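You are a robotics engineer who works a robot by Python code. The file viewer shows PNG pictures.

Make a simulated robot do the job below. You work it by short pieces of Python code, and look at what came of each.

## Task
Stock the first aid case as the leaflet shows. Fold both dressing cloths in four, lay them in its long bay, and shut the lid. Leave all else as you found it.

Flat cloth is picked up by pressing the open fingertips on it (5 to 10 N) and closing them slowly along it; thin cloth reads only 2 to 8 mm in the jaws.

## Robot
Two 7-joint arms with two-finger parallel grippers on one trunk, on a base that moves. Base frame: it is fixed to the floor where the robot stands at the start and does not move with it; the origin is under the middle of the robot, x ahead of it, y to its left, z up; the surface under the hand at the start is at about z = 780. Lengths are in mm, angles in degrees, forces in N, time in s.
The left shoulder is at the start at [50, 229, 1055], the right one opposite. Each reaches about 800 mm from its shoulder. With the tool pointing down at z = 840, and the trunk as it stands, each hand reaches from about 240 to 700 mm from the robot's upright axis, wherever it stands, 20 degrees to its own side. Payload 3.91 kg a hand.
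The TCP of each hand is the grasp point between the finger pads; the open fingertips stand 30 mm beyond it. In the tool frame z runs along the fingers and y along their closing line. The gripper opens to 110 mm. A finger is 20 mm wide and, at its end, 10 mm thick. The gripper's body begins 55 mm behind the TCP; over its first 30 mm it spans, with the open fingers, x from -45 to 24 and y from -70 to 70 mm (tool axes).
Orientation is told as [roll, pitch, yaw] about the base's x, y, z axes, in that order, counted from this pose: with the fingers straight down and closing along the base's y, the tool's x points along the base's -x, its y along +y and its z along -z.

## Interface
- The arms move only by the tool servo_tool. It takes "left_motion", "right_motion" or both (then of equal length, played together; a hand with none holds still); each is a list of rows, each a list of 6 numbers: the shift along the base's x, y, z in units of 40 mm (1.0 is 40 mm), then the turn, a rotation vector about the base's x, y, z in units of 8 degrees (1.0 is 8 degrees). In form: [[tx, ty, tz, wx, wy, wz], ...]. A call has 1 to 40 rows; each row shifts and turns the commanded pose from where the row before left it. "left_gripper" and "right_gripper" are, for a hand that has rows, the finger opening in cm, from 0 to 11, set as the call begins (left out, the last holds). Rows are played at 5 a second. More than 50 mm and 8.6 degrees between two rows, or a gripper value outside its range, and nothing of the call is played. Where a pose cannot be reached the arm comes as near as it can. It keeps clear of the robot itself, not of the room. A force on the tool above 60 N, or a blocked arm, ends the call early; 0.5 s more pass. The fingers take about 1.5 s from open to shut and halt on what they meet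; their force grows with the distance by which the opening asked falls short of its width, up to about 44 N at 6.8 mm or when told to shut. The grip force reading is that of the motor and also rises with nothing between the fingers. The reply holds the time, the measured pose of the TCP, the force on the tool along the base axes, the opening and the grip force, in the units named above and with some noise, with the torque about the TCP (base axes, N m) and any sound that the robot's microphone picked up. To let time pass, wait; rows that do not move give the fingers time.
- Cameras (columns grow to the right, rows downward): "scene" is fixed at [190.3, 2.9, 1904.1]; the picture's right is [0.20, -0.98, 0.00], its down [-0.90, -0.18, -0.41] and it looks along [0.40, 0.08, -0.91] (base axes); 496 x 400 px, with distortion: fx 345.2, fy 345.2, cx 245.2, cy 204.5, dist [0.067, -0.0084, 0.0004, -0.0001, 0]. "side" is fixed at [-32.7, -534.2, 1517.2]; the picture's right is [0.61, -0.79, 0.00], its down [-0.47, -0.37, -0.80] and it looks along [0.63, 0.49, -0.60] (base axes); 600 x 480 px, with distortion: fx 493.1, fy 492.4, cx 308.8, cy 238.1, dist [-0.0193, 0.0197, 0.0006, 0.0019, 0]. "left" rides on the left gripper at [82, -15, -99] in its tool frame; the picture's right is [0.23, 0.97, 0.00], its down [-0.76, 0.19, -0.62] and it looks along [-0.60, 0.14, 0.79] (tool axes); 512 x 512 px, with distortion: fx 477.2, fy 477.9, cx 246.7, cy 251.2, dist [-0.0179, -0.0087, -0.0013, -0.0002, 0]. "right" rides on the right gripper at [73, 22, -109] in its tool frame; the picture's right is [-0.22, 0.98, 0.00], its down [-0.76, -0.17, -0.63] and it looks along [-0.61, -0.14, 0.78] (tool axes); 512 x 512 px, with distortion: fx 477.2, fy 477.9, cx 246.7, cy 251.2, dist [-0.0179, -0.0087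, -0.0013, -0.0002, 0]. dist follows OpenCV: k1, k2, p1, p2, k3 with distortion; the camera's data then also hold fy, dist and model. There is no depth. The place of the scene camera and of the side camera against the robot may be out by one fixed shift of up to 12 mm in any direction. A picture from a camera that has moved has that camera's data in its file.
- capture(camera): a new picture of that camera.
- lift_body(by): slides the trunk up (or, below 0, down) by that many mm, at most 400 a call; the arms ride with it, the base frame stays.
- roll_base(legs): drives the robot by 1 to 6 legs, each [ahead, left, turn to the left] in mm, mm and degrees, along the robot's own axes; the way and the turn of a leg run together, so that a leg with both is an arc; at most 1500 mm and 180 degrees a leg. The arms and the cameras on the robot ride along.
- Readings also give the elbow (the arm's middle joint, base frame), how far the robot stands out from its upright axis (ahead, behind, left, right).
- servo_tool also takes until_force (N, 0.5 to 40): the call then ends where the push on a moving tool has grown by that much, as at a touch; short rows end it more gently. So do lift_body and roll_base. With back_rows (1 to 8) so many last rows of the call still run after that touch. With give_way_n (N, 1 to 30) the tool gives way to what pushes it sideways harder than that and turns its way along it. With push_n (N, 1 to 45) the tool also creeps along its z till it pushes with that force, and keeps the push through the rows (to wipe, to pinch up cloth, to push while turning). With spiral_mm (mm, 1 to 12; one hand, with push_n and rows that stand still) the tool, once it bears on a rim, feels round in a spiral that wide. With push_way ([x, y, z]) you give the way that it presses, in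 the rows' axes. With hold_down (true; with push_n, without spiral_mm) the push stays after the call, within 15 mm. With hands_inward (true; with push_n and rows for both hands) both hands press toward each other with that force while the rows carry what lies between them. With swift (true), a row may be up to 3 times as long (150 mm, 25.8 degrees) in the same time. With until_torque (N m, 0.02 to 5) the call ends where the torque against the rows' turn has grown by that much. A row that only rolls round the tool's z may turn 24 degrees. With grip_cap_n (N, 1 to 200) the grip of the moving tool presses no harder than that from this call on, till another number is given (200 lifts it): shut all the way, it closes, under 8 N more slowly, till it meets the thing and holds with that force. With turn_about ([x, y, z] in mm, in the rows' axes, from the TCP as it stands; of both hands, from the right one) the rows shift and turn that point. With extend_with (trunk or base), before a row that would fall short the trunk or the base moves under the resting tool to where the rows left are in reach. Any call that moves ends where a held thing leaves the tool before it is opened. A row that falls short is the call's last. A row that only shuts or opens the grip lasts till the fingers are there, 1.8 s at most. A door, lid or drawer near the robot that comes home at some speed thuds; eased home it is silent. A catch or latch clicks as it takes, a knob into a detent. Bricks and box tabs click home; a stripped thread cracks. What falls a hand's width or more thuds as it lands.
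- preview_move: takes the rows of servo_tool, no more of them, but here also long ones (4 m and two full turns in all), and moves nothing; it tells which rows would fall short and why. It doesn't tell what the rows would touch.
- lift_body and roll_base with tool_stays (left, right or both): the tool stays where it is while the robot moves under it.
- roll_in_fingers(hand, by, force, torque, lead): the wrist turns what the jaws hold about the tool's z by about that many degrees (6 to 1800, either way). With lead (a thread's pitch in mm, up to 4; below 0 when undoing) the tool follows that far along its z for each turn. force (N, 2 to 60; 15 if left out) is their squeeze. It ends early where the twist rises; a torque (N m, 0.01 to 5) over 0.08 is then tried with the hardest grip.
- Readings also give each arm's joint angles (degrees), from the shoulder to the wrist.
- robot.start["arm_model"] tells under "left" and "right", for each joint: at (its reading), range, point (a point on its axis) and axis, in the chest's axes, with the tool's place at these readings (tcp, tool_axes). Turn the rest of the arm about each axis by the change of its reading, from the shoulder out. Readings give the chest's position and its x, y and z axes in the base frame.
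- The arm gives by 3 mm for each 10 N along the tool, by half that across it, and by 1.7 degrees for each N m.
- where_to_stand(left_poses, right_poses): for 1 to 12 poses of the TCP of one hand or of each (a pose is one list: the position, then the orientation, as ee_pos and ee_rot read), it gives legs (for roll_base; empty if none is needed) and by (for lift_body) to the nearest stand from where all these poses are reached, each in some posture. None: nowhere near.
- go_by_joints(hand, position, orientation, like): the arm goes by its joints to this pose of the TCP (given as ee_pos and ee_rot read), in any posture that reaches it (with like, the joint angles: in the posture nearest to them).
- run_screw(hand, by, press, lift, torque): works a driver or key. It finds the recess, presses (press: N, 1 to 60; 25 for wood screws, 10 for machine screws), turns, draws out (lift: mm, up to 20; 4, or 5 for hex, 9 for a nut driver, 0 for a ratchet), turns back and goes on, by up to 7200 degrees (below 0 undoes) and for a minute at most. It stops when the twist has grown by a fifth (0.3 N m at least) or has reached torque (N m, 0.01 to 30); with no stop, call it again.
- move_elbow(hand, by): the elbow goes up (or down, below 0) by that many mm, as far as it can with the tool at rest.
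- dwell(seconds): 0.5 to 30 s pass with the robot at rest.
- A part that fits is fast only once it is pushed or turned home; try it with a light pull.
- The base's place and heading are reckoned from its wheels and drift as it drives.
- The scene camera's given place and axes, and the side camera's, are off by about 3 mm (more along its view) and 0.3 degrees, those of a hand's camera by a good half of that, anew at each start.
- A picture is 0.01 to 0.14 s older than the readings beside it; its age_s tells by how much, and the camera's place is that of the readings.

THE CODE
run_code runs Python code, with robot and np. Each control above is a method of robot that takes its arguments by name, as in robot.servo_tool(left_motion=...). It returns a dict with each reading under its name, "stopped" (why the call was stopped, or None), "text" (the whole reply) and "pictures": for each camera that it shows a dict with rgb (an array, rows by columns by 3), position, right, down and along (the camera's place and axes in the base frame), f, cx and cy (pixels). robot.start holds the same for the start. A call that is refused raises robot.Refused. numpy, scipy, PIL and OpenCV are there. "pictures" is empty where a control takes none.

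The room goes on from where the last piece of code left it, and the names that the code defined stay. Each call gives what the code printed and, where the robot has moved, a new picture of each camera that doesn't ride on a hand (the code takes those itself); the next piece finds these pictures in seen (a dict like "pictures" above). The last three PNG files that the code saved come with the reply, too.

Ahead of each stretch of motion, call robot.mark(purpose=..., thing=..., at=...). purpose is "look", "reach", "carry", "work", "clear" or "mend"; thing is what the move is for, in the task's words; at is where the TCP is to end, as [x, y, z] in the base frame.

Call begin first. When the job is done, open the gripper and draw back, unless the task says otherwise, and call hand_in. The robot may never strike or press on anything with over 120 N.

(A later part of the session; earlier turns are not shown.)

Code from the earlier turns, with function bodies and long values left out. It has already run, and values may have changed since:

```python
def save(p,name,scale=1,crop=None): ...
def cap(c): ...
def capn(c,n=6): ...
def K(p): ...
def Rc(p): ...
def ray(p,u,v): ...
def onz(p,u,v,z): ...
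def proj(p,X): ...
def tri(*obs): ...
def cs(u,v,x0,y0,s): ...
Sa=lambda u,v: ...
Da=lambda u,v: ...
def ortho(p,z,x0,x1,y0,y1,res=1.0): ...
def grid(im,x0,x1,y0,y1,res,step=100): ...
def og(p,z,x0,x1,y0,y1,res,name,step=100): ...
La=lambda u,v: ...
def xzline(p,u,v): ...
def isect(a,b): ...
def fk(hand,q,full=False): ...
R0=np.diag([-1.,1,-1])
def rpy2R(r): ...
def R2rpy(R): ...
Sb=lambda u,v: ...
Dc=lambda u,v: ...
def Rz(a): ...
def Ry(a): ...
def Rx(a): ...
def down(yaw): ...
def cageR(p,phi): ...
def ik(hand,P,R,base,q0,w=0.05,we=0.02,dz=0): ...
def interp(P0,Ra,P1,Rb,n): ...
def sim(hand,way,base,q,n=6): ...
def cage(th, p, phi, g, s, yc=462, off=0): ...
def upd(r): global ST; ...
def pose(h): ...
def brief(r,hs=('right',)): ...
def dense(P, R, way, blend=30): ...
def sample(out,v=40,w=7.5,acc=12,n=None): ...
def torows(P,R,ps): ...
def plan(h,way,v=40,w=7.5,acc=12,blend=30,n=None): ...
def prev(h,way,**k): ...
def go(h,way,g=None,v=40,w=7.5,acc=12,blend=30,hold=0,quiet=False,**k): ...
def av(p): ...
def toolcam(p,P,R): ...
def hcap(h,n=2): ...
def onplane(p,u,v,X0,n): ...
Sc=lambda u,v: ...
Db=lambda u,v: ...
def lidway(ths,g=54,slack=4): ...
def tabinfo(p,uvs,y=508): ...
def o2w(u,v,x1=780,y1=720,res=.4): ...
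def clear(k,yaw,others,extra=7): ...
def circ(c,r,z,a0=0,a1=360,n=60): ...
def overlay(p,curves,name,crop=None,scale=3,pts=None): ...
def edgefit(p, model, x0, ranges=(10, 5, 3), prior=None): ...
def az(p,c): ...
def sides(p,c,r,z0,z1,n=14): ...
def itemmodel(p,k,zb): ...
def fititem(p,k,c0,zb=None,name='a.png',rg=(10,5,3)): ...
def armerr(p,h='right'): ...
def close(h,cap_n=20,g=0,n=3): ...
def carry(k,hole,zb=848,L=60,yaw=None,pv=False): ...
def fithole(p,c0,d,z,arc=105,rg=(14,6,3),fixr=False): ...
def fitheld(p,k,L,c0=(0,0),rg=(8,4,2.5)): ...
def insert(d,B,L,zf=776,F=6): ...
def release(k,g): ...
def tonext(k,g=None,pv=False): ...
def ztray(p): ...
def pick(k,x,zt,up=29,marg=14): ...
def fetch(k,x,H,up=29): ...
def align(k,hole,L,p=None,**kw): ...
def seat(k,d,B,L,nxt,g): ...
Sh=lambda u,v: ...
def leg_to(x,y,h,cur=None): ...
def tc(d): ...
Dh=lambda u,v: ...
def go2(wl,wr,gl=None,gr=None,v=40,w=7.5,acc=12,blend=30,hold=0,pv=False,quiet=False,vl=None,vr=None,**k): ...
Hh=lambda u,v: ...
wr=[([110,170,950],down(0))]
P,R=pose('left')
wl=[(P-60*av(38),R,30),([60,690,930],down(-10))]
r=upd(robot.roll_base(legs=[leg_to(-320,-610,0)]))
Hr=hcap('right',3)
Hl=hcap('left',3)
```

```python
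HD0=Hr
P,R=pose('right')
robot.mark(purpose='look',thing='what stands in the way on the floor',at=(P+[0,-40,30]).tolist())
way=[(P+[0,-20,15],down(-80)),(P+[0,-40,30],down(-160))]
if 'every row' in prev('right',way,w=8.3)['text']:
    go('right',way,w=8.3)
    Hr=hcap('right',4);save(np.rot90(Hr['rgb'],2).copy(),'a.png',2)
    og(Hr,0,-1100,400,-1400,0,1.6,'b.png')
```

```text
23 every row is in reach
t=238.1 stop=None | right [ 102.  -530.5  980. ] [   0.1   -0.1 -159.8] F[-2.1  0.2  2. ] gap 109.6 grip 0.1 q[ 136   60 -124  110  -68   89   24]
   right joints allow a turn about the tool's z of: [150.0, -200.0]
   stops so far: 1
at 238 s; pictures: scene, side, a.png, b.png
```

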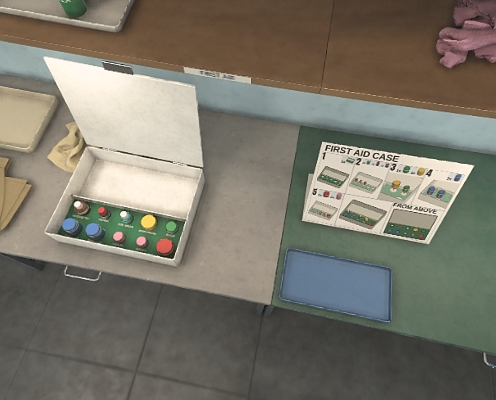

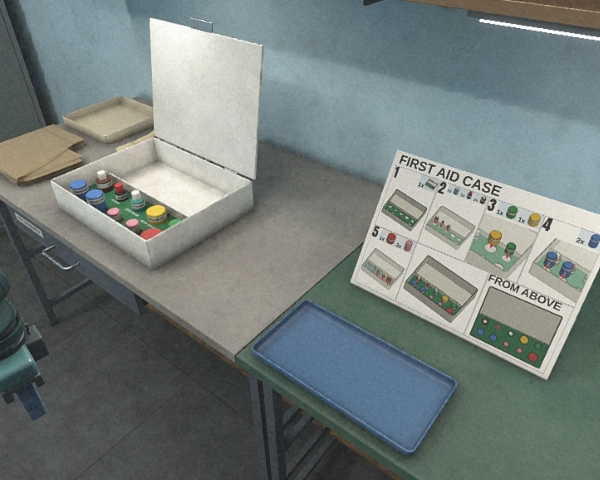

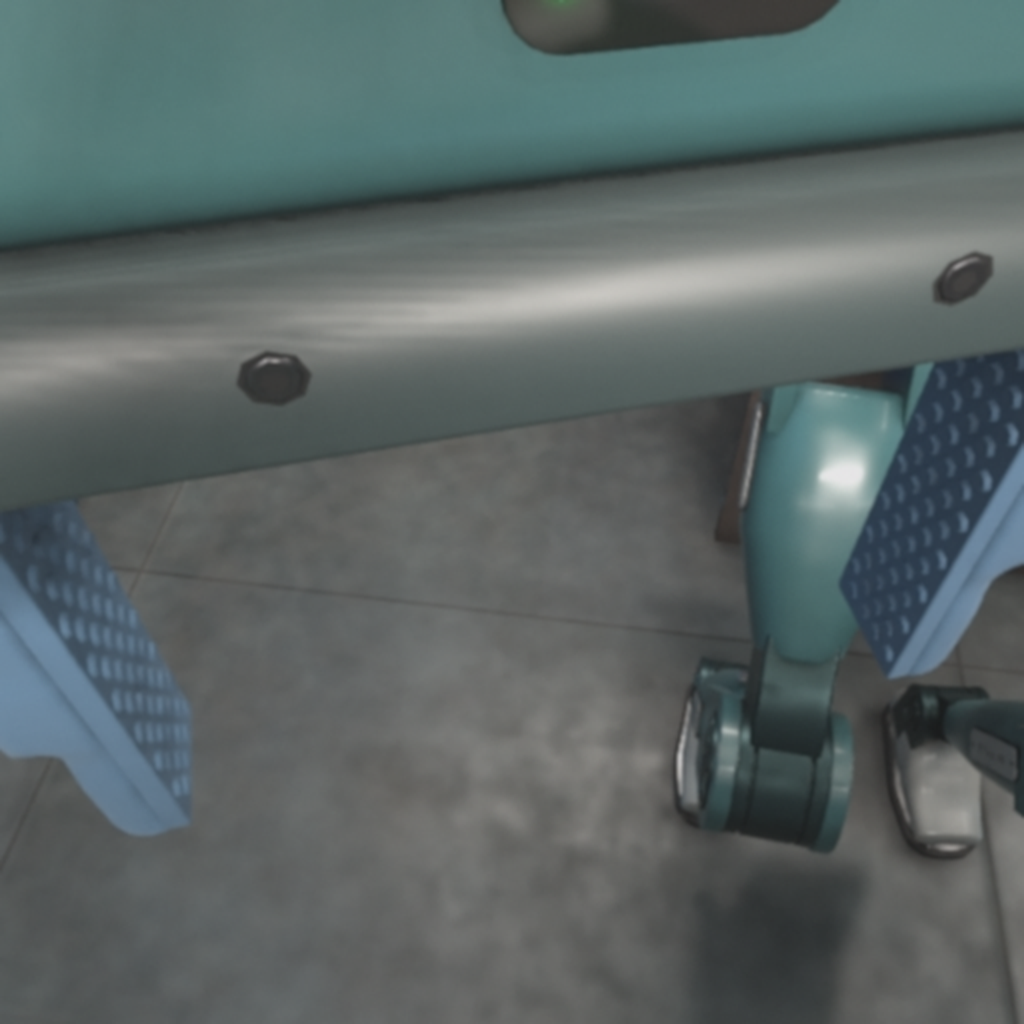

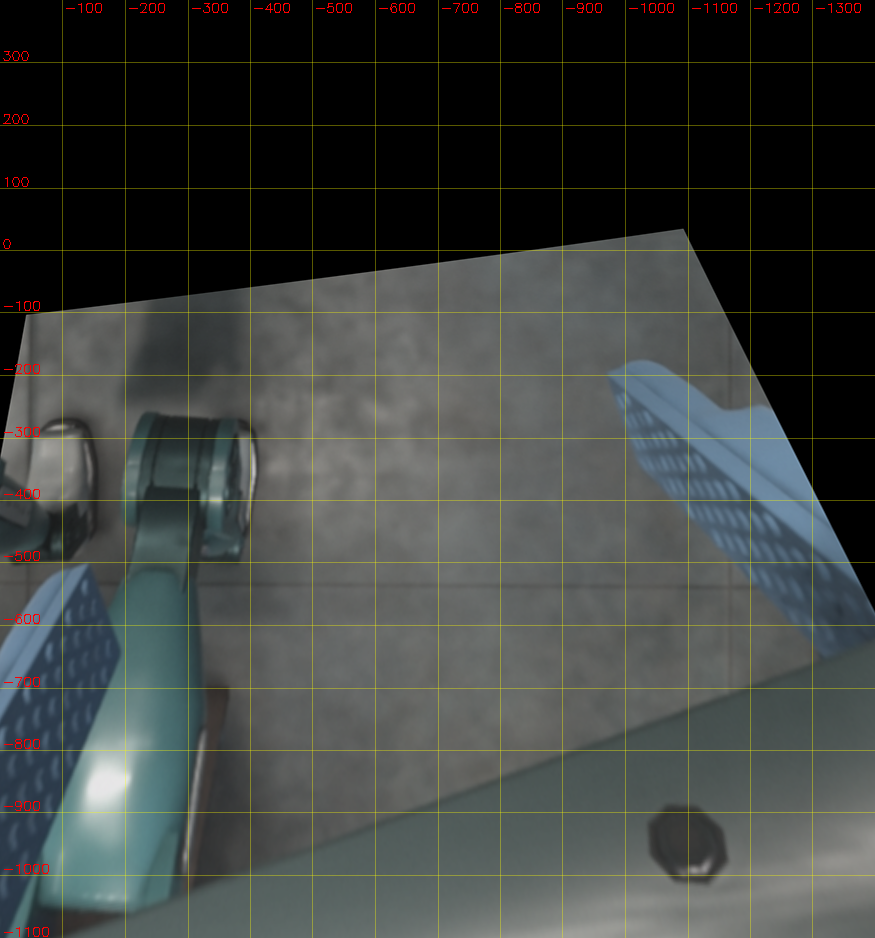

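```python
robot.mark(purpose='reach',thing='cloth drawer',at=[145,-910,980])
r=upd(robot.roll_base(legs=[[45,-60,0],[0,-320,0]]));brief(r,('left','right'));print(r['robot x, y, heading'],r['chest position'],r['right_elbow'],r['stands out'])
Hr=hcap('right',4);save(np.rot90(Hr['rgb'],2).copy(),'a.png',1.5);og(Hr,0,-1100,400,-1700,-200,1.8,'b.png')
print('handle post',[onplane(HD0,511-cs(u-768,v,0,0,1.5)[0],511-cs(u-768,v,0,0,1.5)[1],[0,0,z],np.array([0,0,1.])) for u,v in [(1403,308),(1424,337)] for z in (692,)])
```

```text
t=242.1 stop=None | left [ 102.6 -345.7  931.7] [  0.3  -0.1 -10.1] F[-0.2  1.2 -1.3] gap 29.5 grip 0.0 q[  78   64  -63  124   95 -107   48] | right [ 150.  -905.7  980.1] [   0.     0.  -159.9] F[-1.7 -0.3  2. ] gap 109.6 grip 0.0 q[ 136   60 -124  110  -68   89   24]
   stops so far: 1
[-259.6, -612.3, 0.7] [-259.6, -614.0, 1054.5] [-78.0, -1100.2, 1168.8] [510.0, 300.0, 570.0, 560.0]
handle post [array([ 357.8, -726.5,  692. ]), array([ 327.4, -728.3,  692. ])]
at 242 s; pictures: scene, side, a.png, b.png
```

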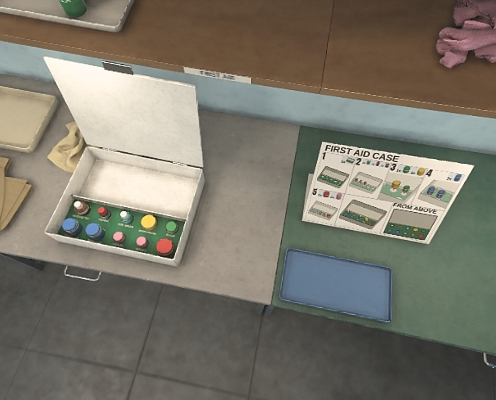

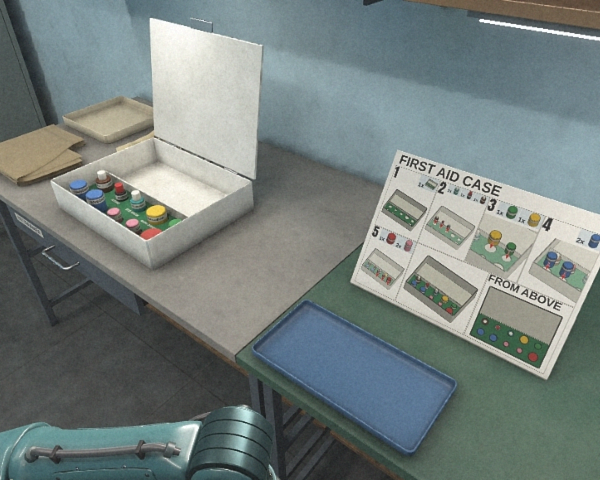

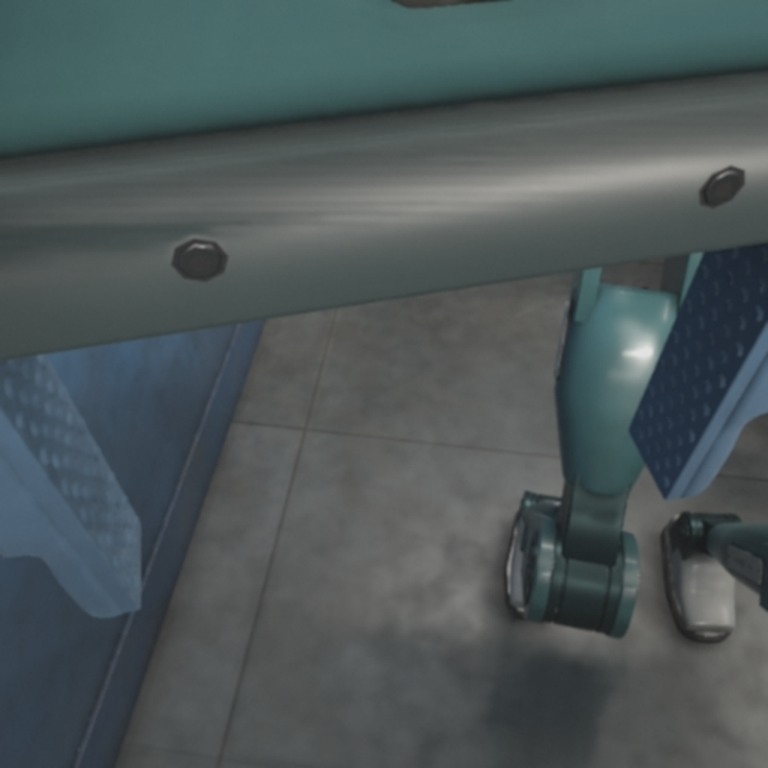

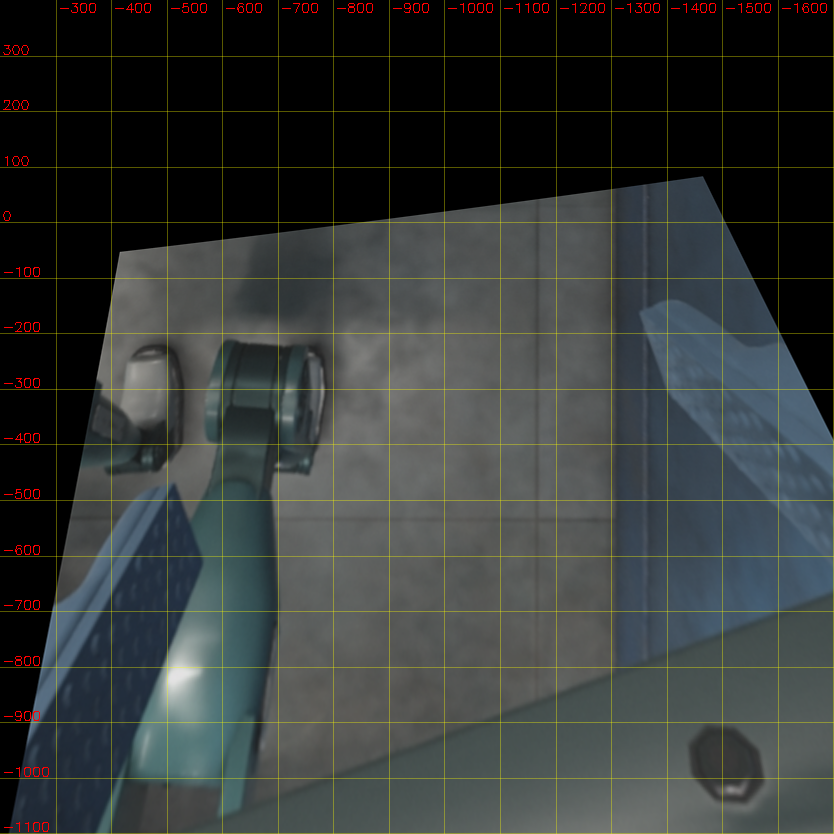

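```python
Rg=cageR(40,22);BAR=np.array([326,-786,692.]);G=BAR-17*Rg[:,2]
way=[(G-120*av(40)+[0,-10,20],Rg,60),(G-58*av(40),Rg)]
if 'every row' in prev('right',way+[(G,Rg,0),(G+[-330,0,0],Rg)],v=48)['text']:
    robot.mark(purpose='reach',thing='cloth drawer handle',at=G.tolist())
    r=go('right',way,g=28,v=44);print(r['right_elbow'])
    H=hcap('right',3);save(H,'a.png',2);print(armerr(H))
```

```text
26 every row is in reach
t=246.3 stop=None | right [ 270.  -791.2  739.2] [ 52.1  13.8 -72.6] F[-1.2 -0.1  2. ] gap 29.7 grip 0.0 q[  62   55  -93  106 -164   30   -9]
   right joints allow a turn about the tool's z of: [270.0, -160.0]
   stops so far: 1
[-35.9, -1084.0, 963.1]
[ 2.6 -0.7 -0.9]
at 246 s; pictures: scene, side, a.png
```

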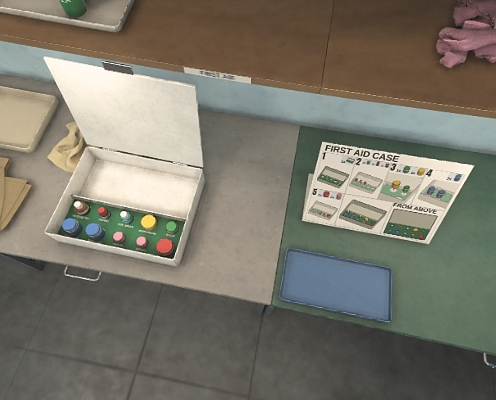

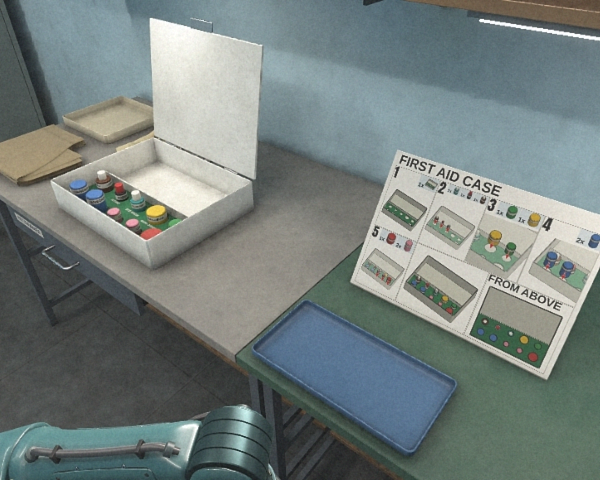

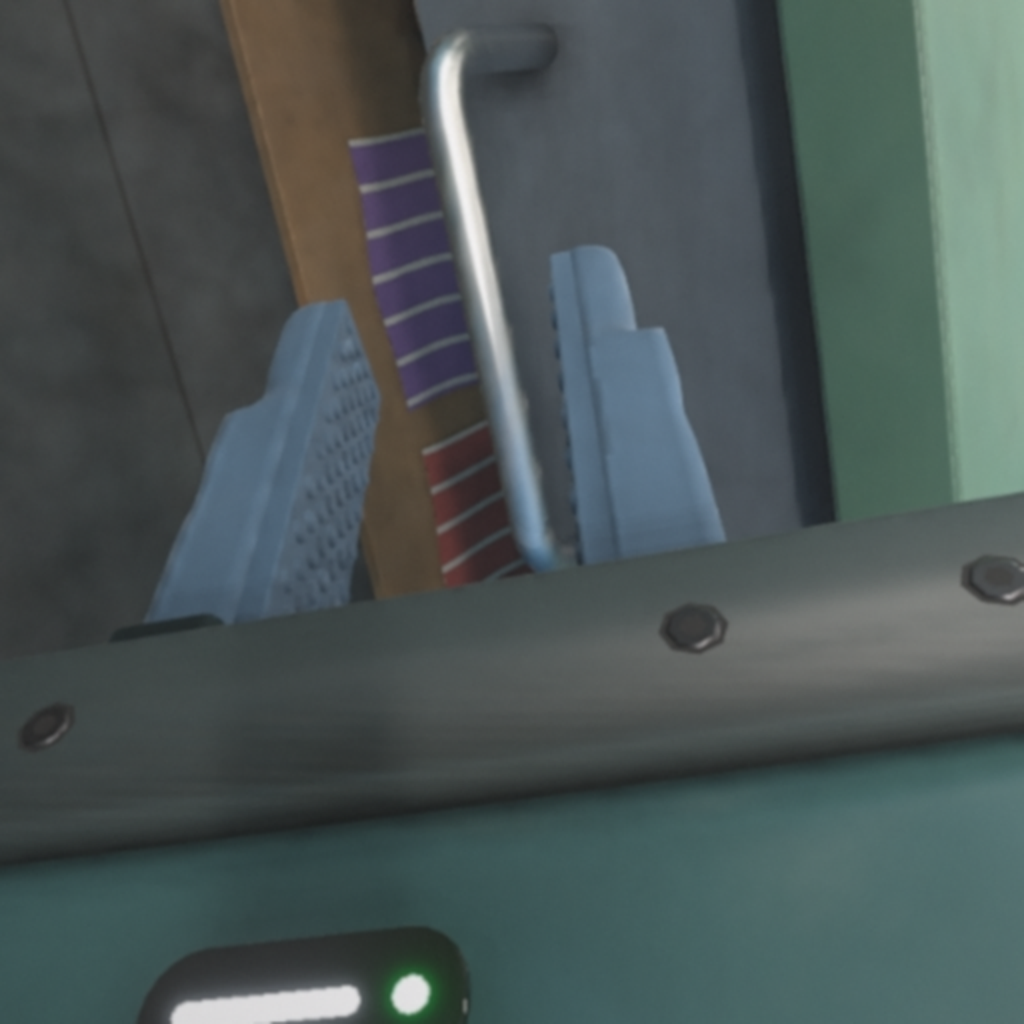

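```python
o,d1=ray(H,*cs(440,50,0,0,2));_,d2=ray(H,*cs(546,570,0,0,2))
t=np.linalg.lstsq(np.array([d1,-d2]).T,np.array([0,118,0.]),rcond=None)[0];A,Bq=o+t[0]*d1,o+t[1]*d2;print(A,Bq,H['R'].T@((A+Bq)/2-H['P']))
print('post foot',onplane(H,*cs(545,46,0,0,2),A,np.array([0,1.,0])))
Hq=lambda u,v:(HD0,511-cs(u-768,v,0,0,1.5)[0],511-cs(u-768,v,0,0,1.5)[1])
print('purple L',tri((H,)+cs(350,142,0,0,2),Hq(1187,401)),'purple R',tri((H,)+cs(409,408,0,0,2),Hq(1327,379)),'red L',tri((H,)+cs(423,452,0,0,2),Hq(1347,372)))
save(np.rot90(HD0['rgb'],2).copy(),'a.png',4,(180,170,480,320))
```

```text
[ 337.2 -728.4  683.3] [ 337.1 -846.4  683.3] [-29.3   0.3  82.4]
post foot [ 372.  -728.4  682.1]
purple L (array([ 737.1, -675.7,  135.7]), [0.7, 0.7]) purple R (array([ 720. , -911.3,  151. ]), [1.8, 1.8]) red L (array([ 743.2, -961.5,  128.3]), [0.8, 0.8])
at 246 s; pictures: a.png
```

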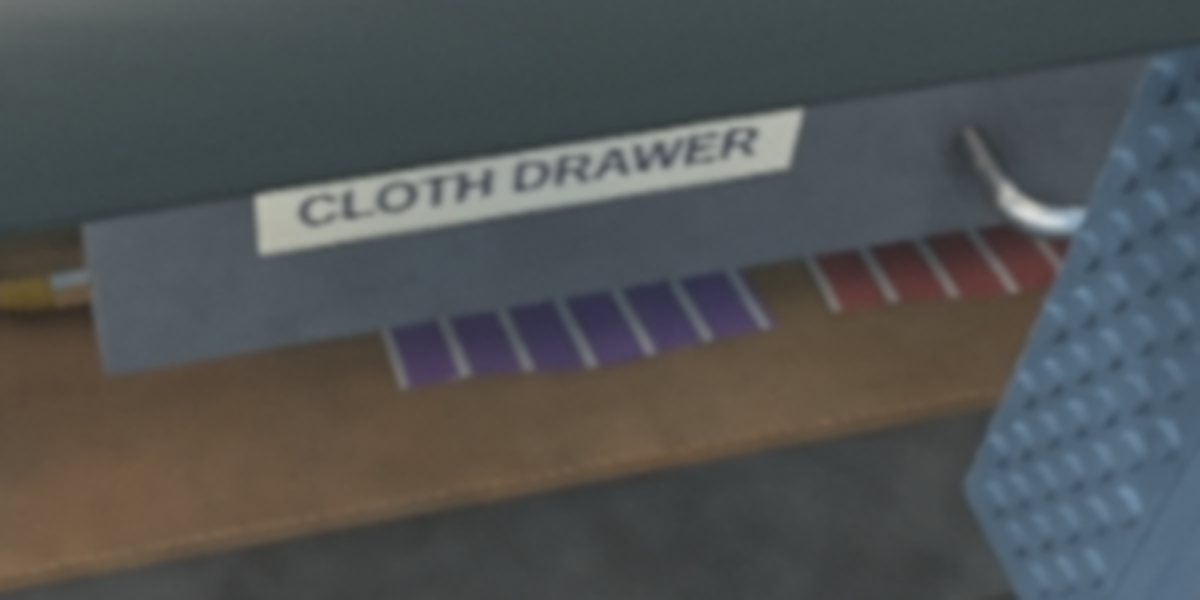

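```python
BAR=np.array([337,-786,683.5]);G=BAR-19*Rg[:,2]
prev('right',[(G,Rg,0),(G+[-330,0,0],Rg)],v=30)
go('right',[(G,Rg)],v=20,acc=8)
close('right',200,n=1)
DR1=pose('right')
robot.mark(purpose='work',thing='cloth drawer',at=(G+[-330,0,0]).tolist())
r=upd(robot.servo_tool(right_motion=[[-v/40,0,0,0,0,0] for v in (4,8,14,20,24,24,24,24,24,22,18,12,6)],give_way_n=8));brief(r)
Hl=hcap('left',3);Hr=hcap('right',3);save(np.hstack([np.rot90(Hl['rgb'],2),Hr['rgb']]),'a.png',1.5)
```

```text
16 every row is in reach
t=248.0 stop=None | right [ 323.4 -792.7  694.9] [ 52.1  13.9 -73. ] F[-1.4 -0.3  2.2] gap 28.1 grip 0.0 q[  53   46  -82   88 -154   23  -26]
   right joints allow a turn about the tool's z of: [270.0, -160.0]
   stops so far: 1
t=248.8 stop=None | right [ 322.6 -792.7  694.2] [ 52.1  13.9 -73.1] F[-2.9 -0.3  2. ] gap 9.8 grip 43.8 q[  52   46  -82   88 -155   23  -26]
   right joints allow a turn about the tool's z of: [270.0, -160.0]
   stops so far: 1
t=251.9 stop=None | right [  99.8 -791.3  696. ] [ 52.5  14.1 -72.8] F[ 2.8  9.2 -0.1] gap 9.6 grip 44.0 q[ -23   39  -18  128 -165   38  -60]
   right joints allow a turn about the tool's z of: [100.0, -110.0]
   stops so far: 1
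at 252 s; pictures: scene, side, a.png
```

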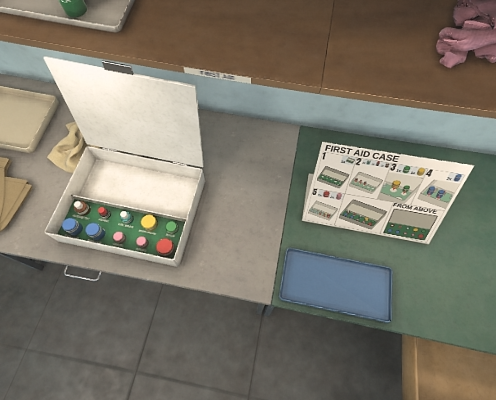

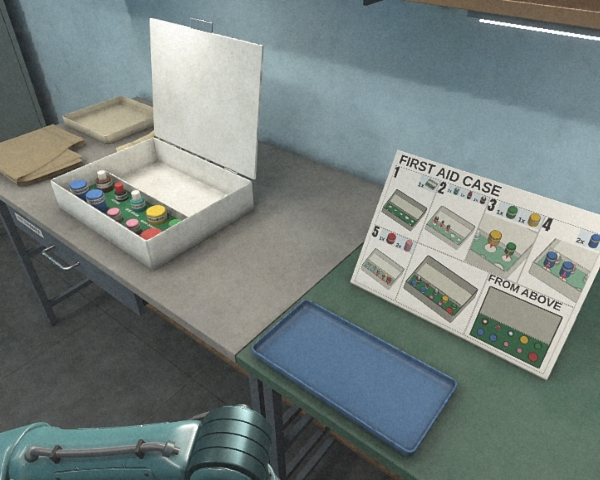

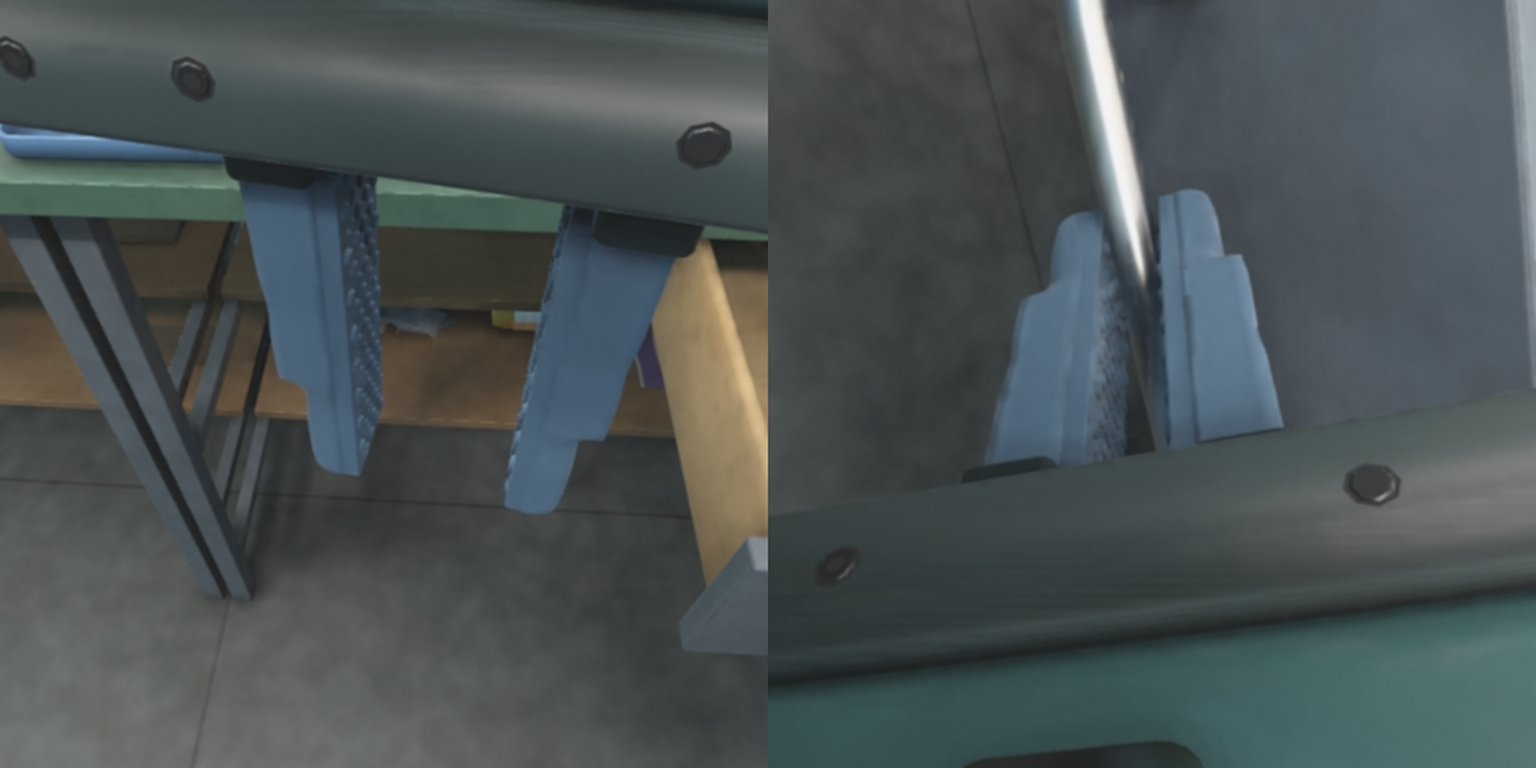

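```python
Hl_=lambda u,v,p=Hl:(p,511-cs(u,v,0,0,1.5)[0],511-cs(u,v,0,0,1.5)[1])
print('purple L',tri((H,)+cs(350,142,0,0,2),Hq(1187,401),Hl_(641,386)))
print('leg foot',onz(*Hl_(218,598),0),onz(*Hl_(243,600),0))
for z in (100,135,170): print('shelf edge',z,onz(*Hl_(450,428),z),onz(*Hq(1050,478),z),onz(H,*cs(260,150,0,0,2),z))
HLa=Hl;HDa=H
robot.mark(purpose='look',thing='inside of the cloth drawer',at=[70,-660,960])
way=[([70,-660,960],down(-28))]
if 'every row' in prev('left',way)['text']:
    go('left',way,g=110)
    Hl=hcap('left',4);save(np.rot90(Hl['rgb'],2).copy(),'a.png',2)
```

```text
purple L (array([ 735. , -675.3,  147.1]), [4.8, 6.2, 10.6])
leg foot [420.2 -43.2   0. ] [419.6 -81.3   0. ]
shelf edge 100 [ 682.  -379.7  100. ] [ 662.  -435.6  100. ] [ 669.2 -668.4  100. ]
shelf edge 135 [ 656.9 -378.2  135. ] [ 638.8 -436.8  135. ] [ 646.3 -672.9  135. ]
shelf edge 170 [ 631.9 -376.7  170. ] [ 615.6 -438.1  170. ] [ 623.5 -677.4  170. ]
12 every row is in reach
t=254.8 stop=None | left [  70.1 -660.   960.2] [  0.1  -0.1 -28. ] F[ 0.6  0.5 -1. ] gap 110.0 grip 0.1 q[  97    6  -79  104   99 -100   71]
   left joints allow a turn about the tool's z of: [240.0, -100.0]
   stops so far: 1
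at 255 s; pictures: scene, side, a.png
```

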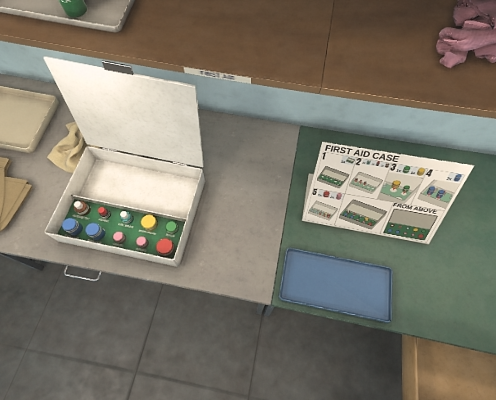

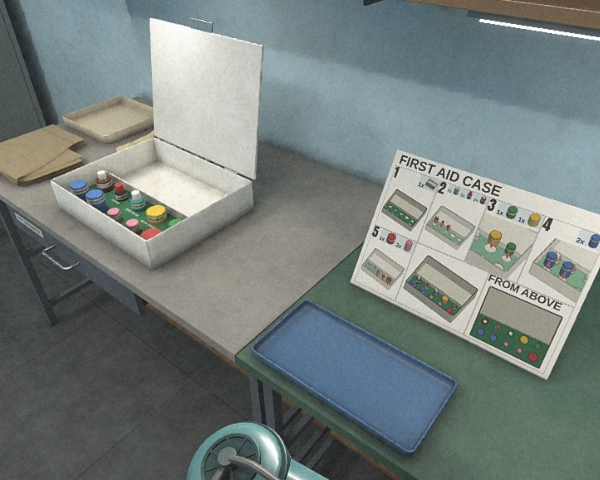

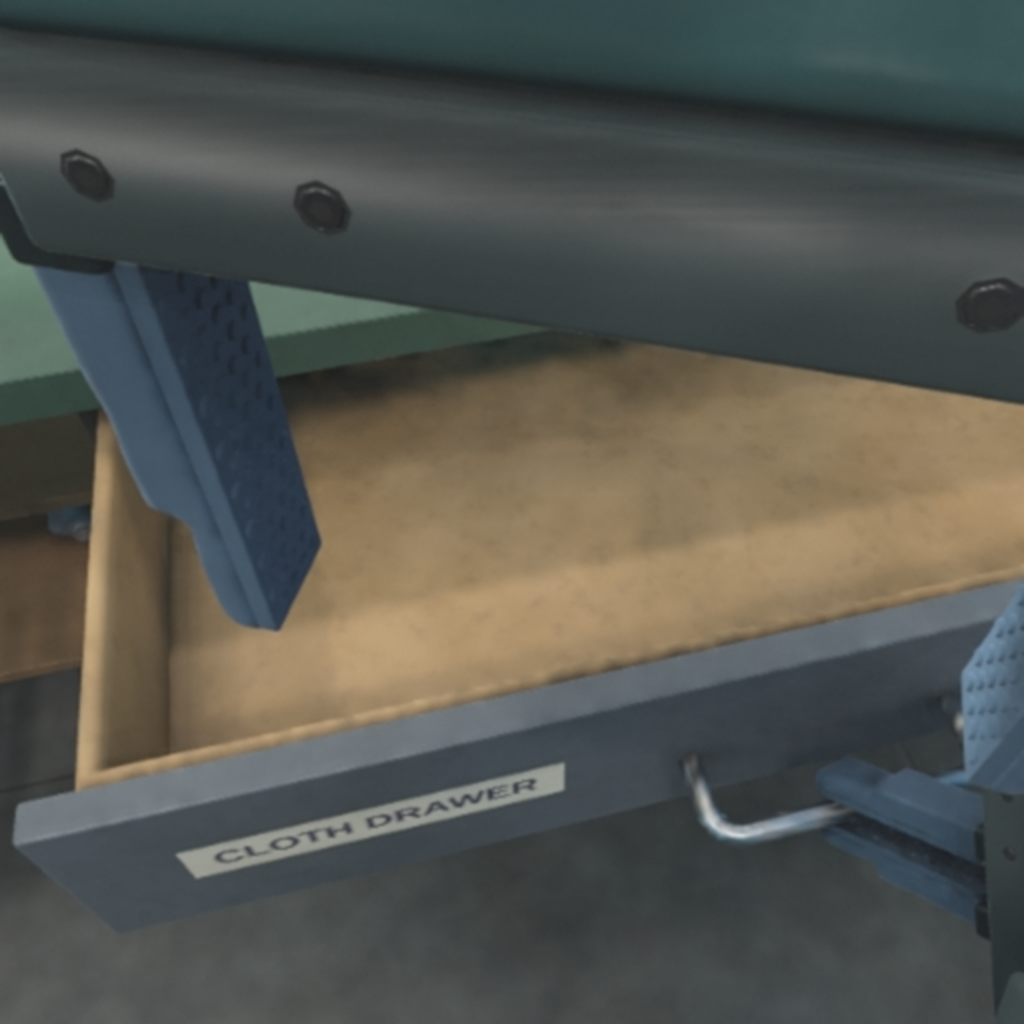

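```python
og(Hl,640,50,700,-1200,-400,1,'a.png')
def bright(p,g=1.8): return (255*(p['rgb']/255.)**(1/g)).astype(np.uint8)
save(np.hstack([np.rot90(bright(HLa),2),np.rot90(bright(HD0),2)])[110:420],'b.png',1.7)
save(bright(HDa),'c.png',3,(90,0,330,320))
```

```text
at 255 s; pictures: a.png, b.png, c.png
```

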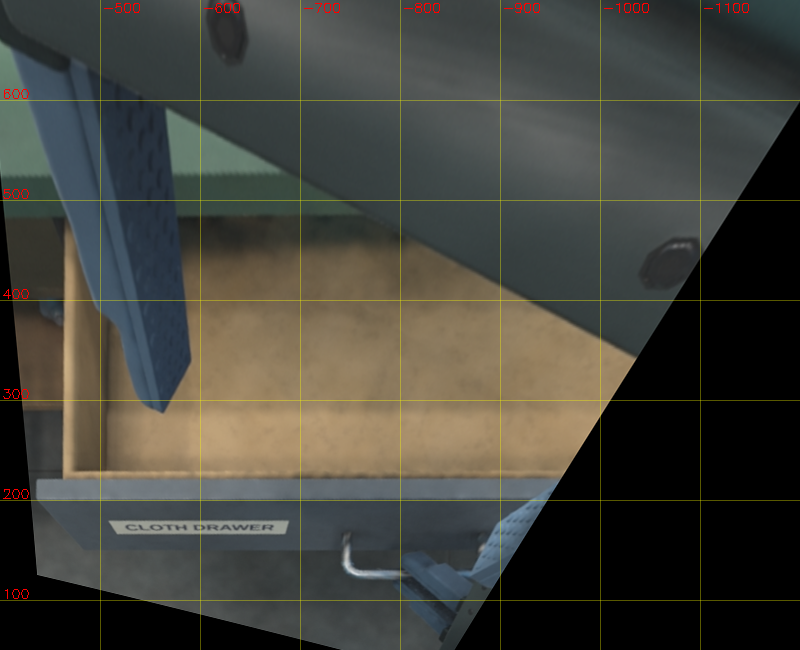

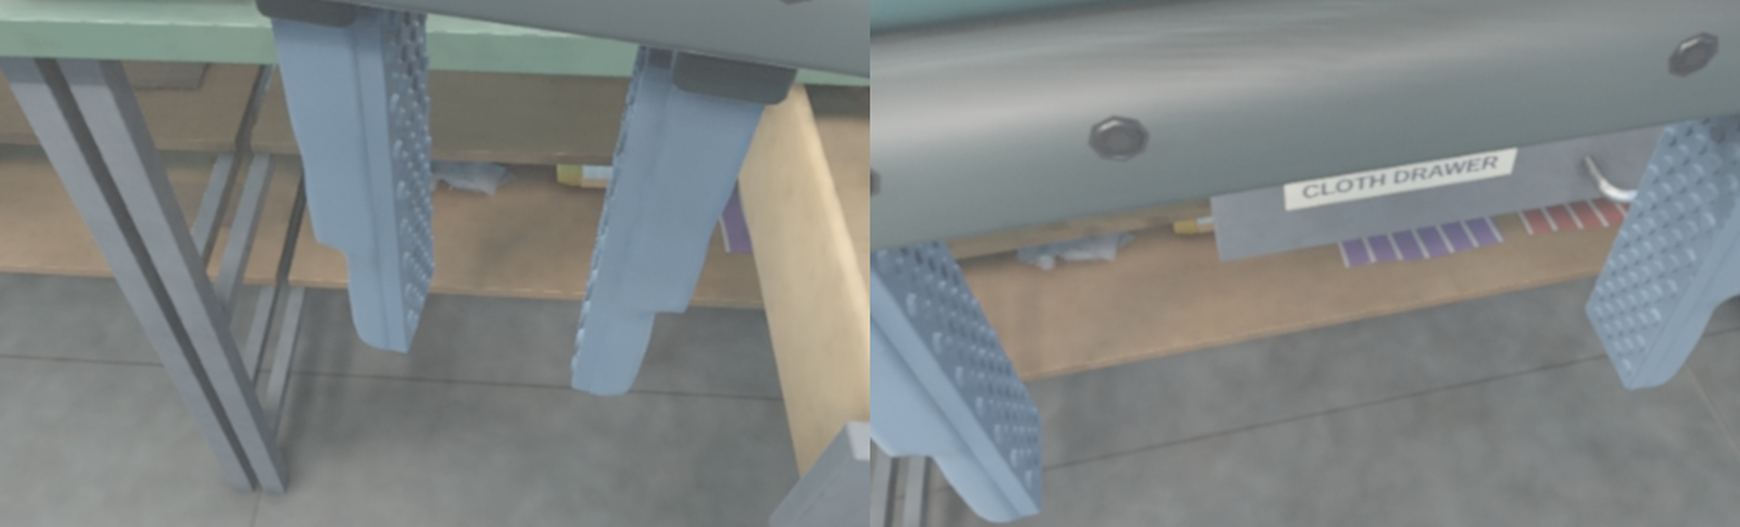

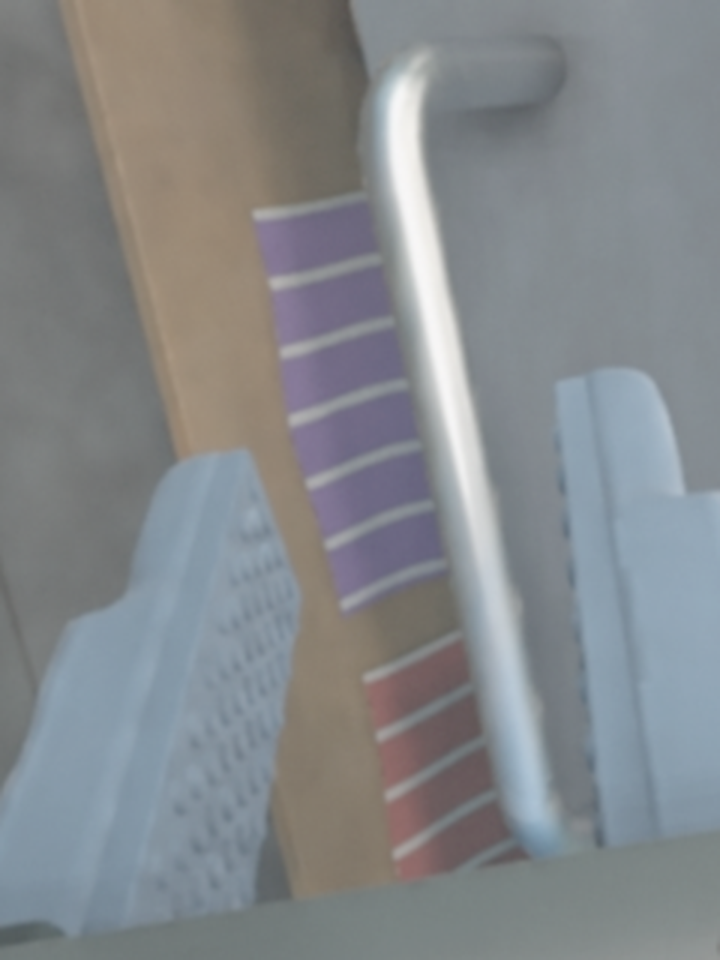

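```python
robot.mark(purpose='look',thing='back of the cloth drawer',at=[120,-690,850])
way=[([120,-690,850],Rz(-14)@Ry(-36)@R0)]
if 'every row' in prev('left',way)['text']:
    go('left',way)
    Hl=hcap('left',4);save(np.rot90(bright(Hl,1.5),2).copy(),'a.png',2)
```

```text
9 every row is in reach
t=257.3 stop=None | left [ 119.7 -689.5  850.2] [ -0.1 -35.8 -14.1] F[-2.4  1.7 -1.8] gap 110.0 grip 0.1 q[  91    4 -100  115   51  -87  101]
   left joints allow a turn about the tool's z of: [260.0, -130.0]
   stops so far: 1
at 257 s; pictures: scene, side, a.png
```

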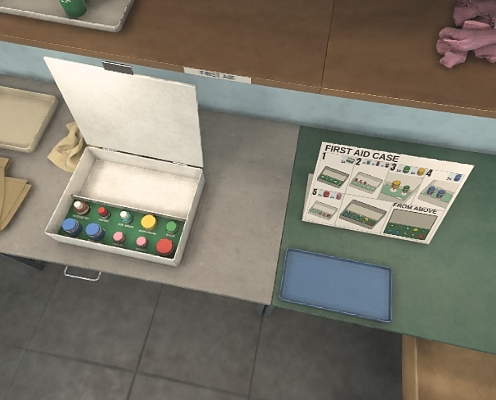

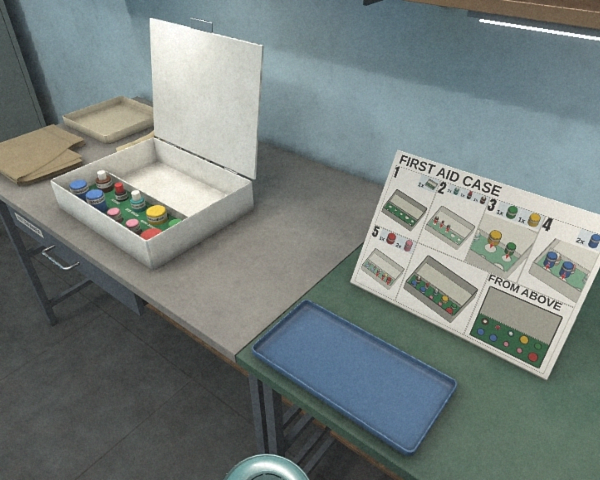

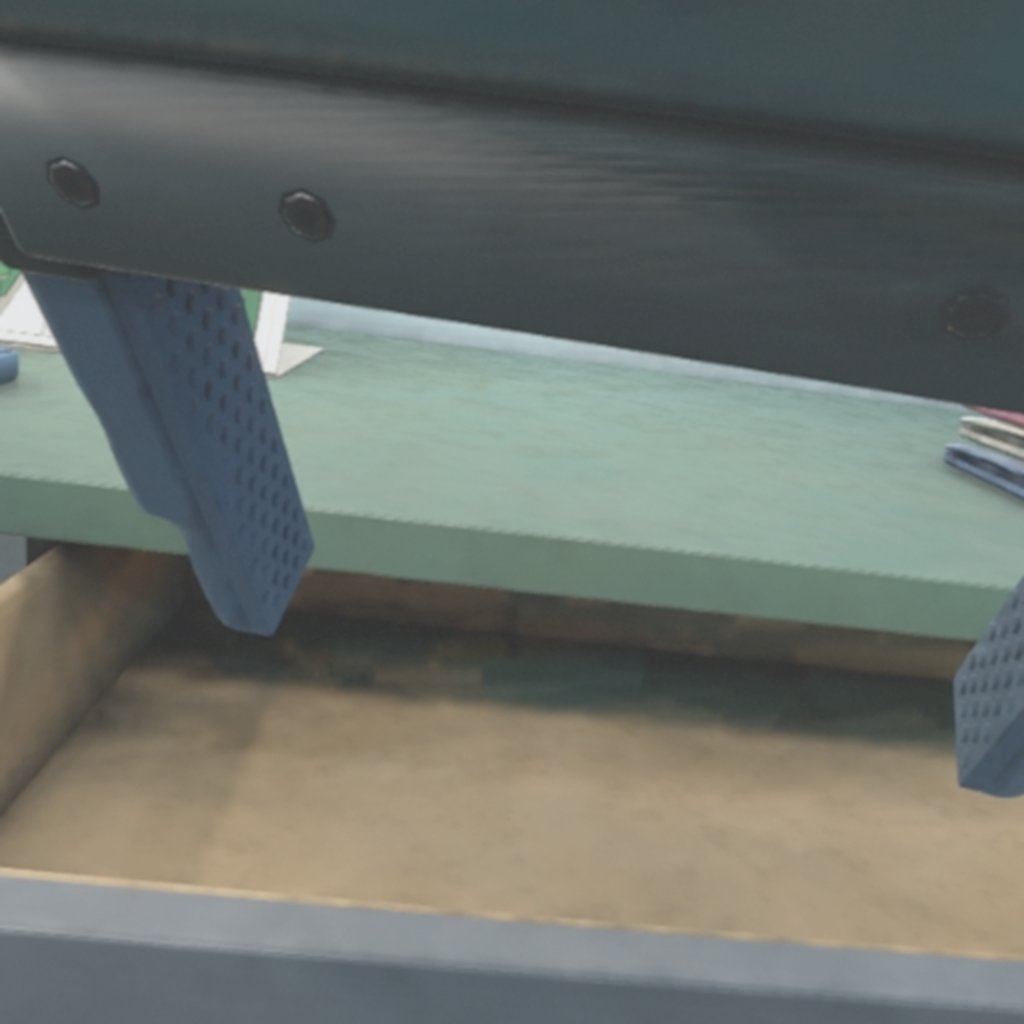

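```python
P,R=pose('right')
wr=[(DR1[0]+[-10,0,0],DR1[1])]
wl=[([80,-380,960],Rz(40)@Ry(-30)@R0,120),([-120,-60,1050],Rz(100)@Ry(-40)@R0,100),([-300,0,1060],Rz(165)@Ry(-40)@R0)]
r=go2(wl,wr,v=48,w=8.3,vr=24,acc=10,pv=True)
```

```text
28 left hand would fall short: row 10, 11, 12, 13, 14, 15, 16, 17, 18, 19, 20, 21, 22, 23, 24, 25, 26, 28 (row 10: joint 4 at its end (1 is at the shoulder); short by 36.0 mm and 6.0 degrees; another posture of the arm reaches the last pose; with extend_with the robot looks for a place from which the rows are in reach)
at 257 s; pictures: scene, side
```

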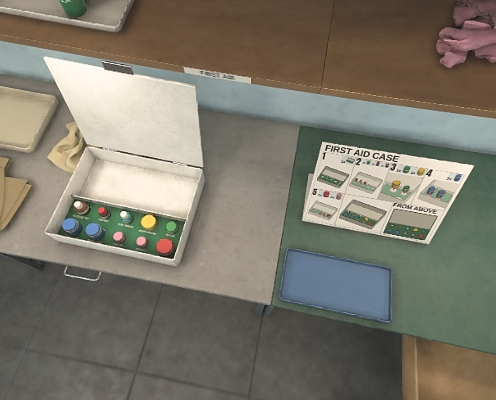

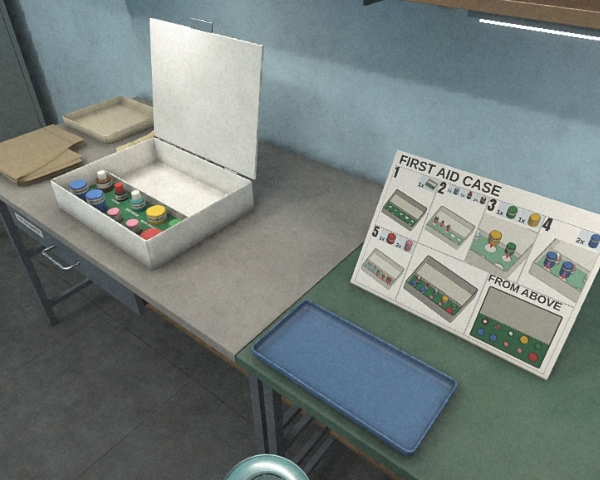

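```python
def look(az_,pitch): return Rz(az_)@Ry(-pitch)@R0
wl=[([230,-400,950],look(20,38),120),([130,-20,1000],look(75,42),120),([-120,130,1040],look(125,42))]
r=go2(wl,wr,v=48,w=8.3,vr=24,acc=10,pv=True)
if 'every row' in r['text']:
    robot.mark(purpose='work',thing='cloth drawer',at=DR1[0].tolist())
    go2(wl,wr,v=48,w=8.3,vr=24,acc=10)
    r=upd(robot.servo_tool(right_motion=[[1.6/40,0,0,0,0,0]]*12,until_force=8));brief(r)
    Hl=hcap('left',4);save(np.rot90(bright(Hl,1.3),2).copy(),'a.png',2)
```

```text
26 every row is in reach
t=263.5 stop=None | left [-119.9  129.3 1040.5] [ -0.4 -42.3 125.2] F[-7.5  4.4 -3.8] gap 110.0 grip 0.0 q[  77  112  -60   91   50 -113   89] | right [ 308.3 -790.9  694.6] [ 52.1  14.3 -72.7] F[-4.   9.1  3.6] gap 9.6 grip 44.0 q[  18   27  -25   91 -143   43  -79]
   left joints allow a turn about the tool's z of: [270.0, -80.0]
   right joints allow a turn about the tool's z of: [100.0, -160.0]
   stops so far: 1
t=266.5 stop=stopped in row 12 (right hand): the force on the tool changed by as much as was asked; the commanded pose now lies on the row's line, as far along as the tool got | right [ 322.8 -791.2  694.7] [ 52.1  14.3 -72.7] F[1.1 3.1 1.3] gap 9.6 grip 43.8 q[  20   26  -26   88 -142   43  -80]
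   right joints allow a turn about the tool's z of: [120.0, -160.0]
   heard: thud
   stops so far: 1
   stopped in row 12 (right hand): the force on the tool changed by as much as was asked; the commanded pose now lies on the row's line, as far along as the tool got
at 266 s; pictures: scene, side, a.png
```

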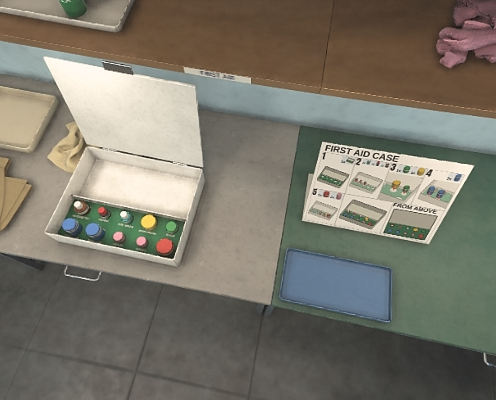

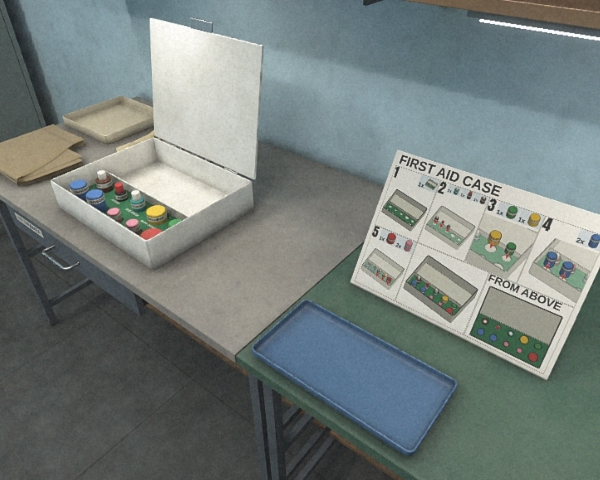

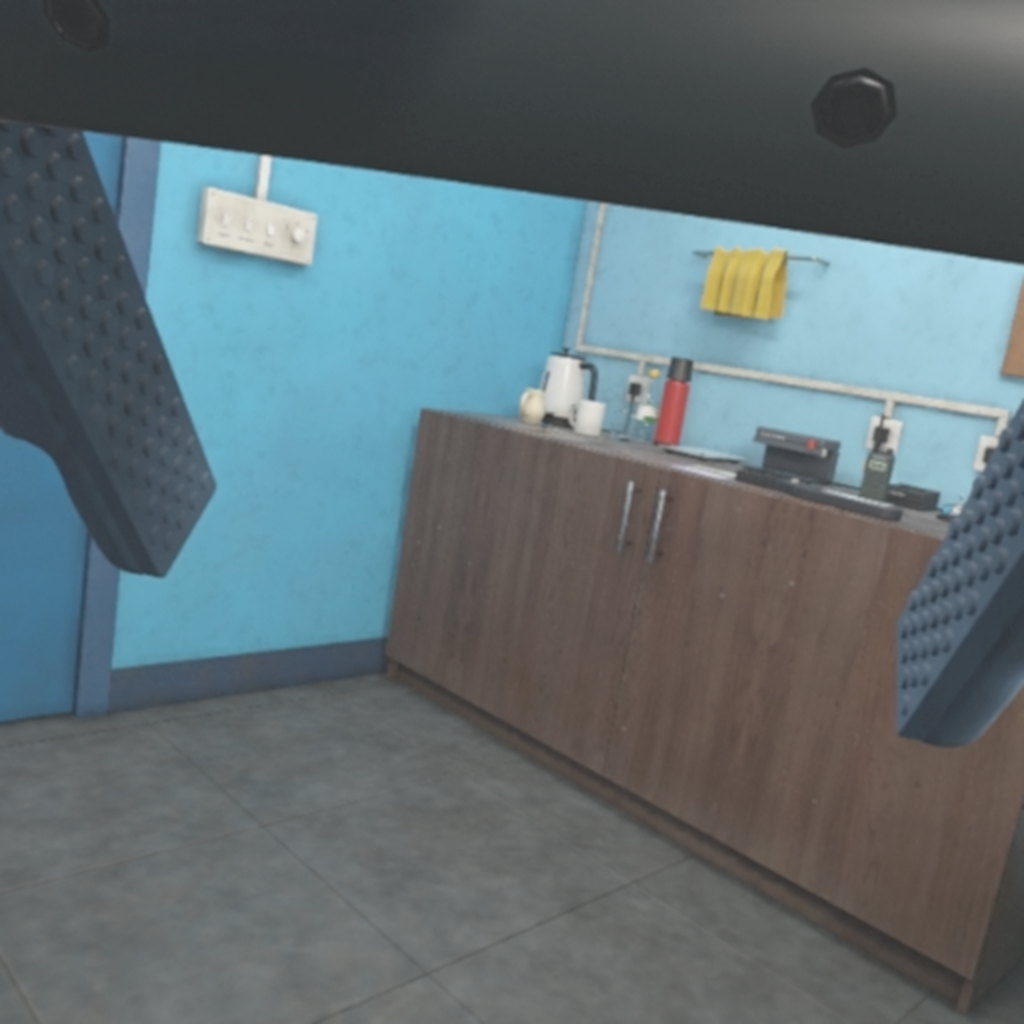

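```python
HB1=Hl
for way in ([([-260,130,1020],look(185,25))],[([-200,150,1000],look(185,25))],[([-200,130,1000],look(178,20))]):
    if 'every row' in prev('left',way,w=8.3)['text']:
        robot.mark(purpose='look',thing='dressing cloths',at=way[0][0])
        go('left',way,w=8.3);break
Hl=hcap('left',4);save(np.rot90(bright(Hl,1.3),2).copy(),'a.png',2)
```

```text
11 every row is in reach
t=269.6 stop=None | left [-260.3  130.8 1019.7] [   0.   -24.9 -175. ] F[-6.9  4.5 -4. ] gap 110.0 grip 0.0 q[  51  125  -62   63   91 -109  125]
   left joints allow a turn about the tool's z of: [290.0, -40.0]
   stops so far: 1
at 270 s; pictures: scene, side, a.png
```

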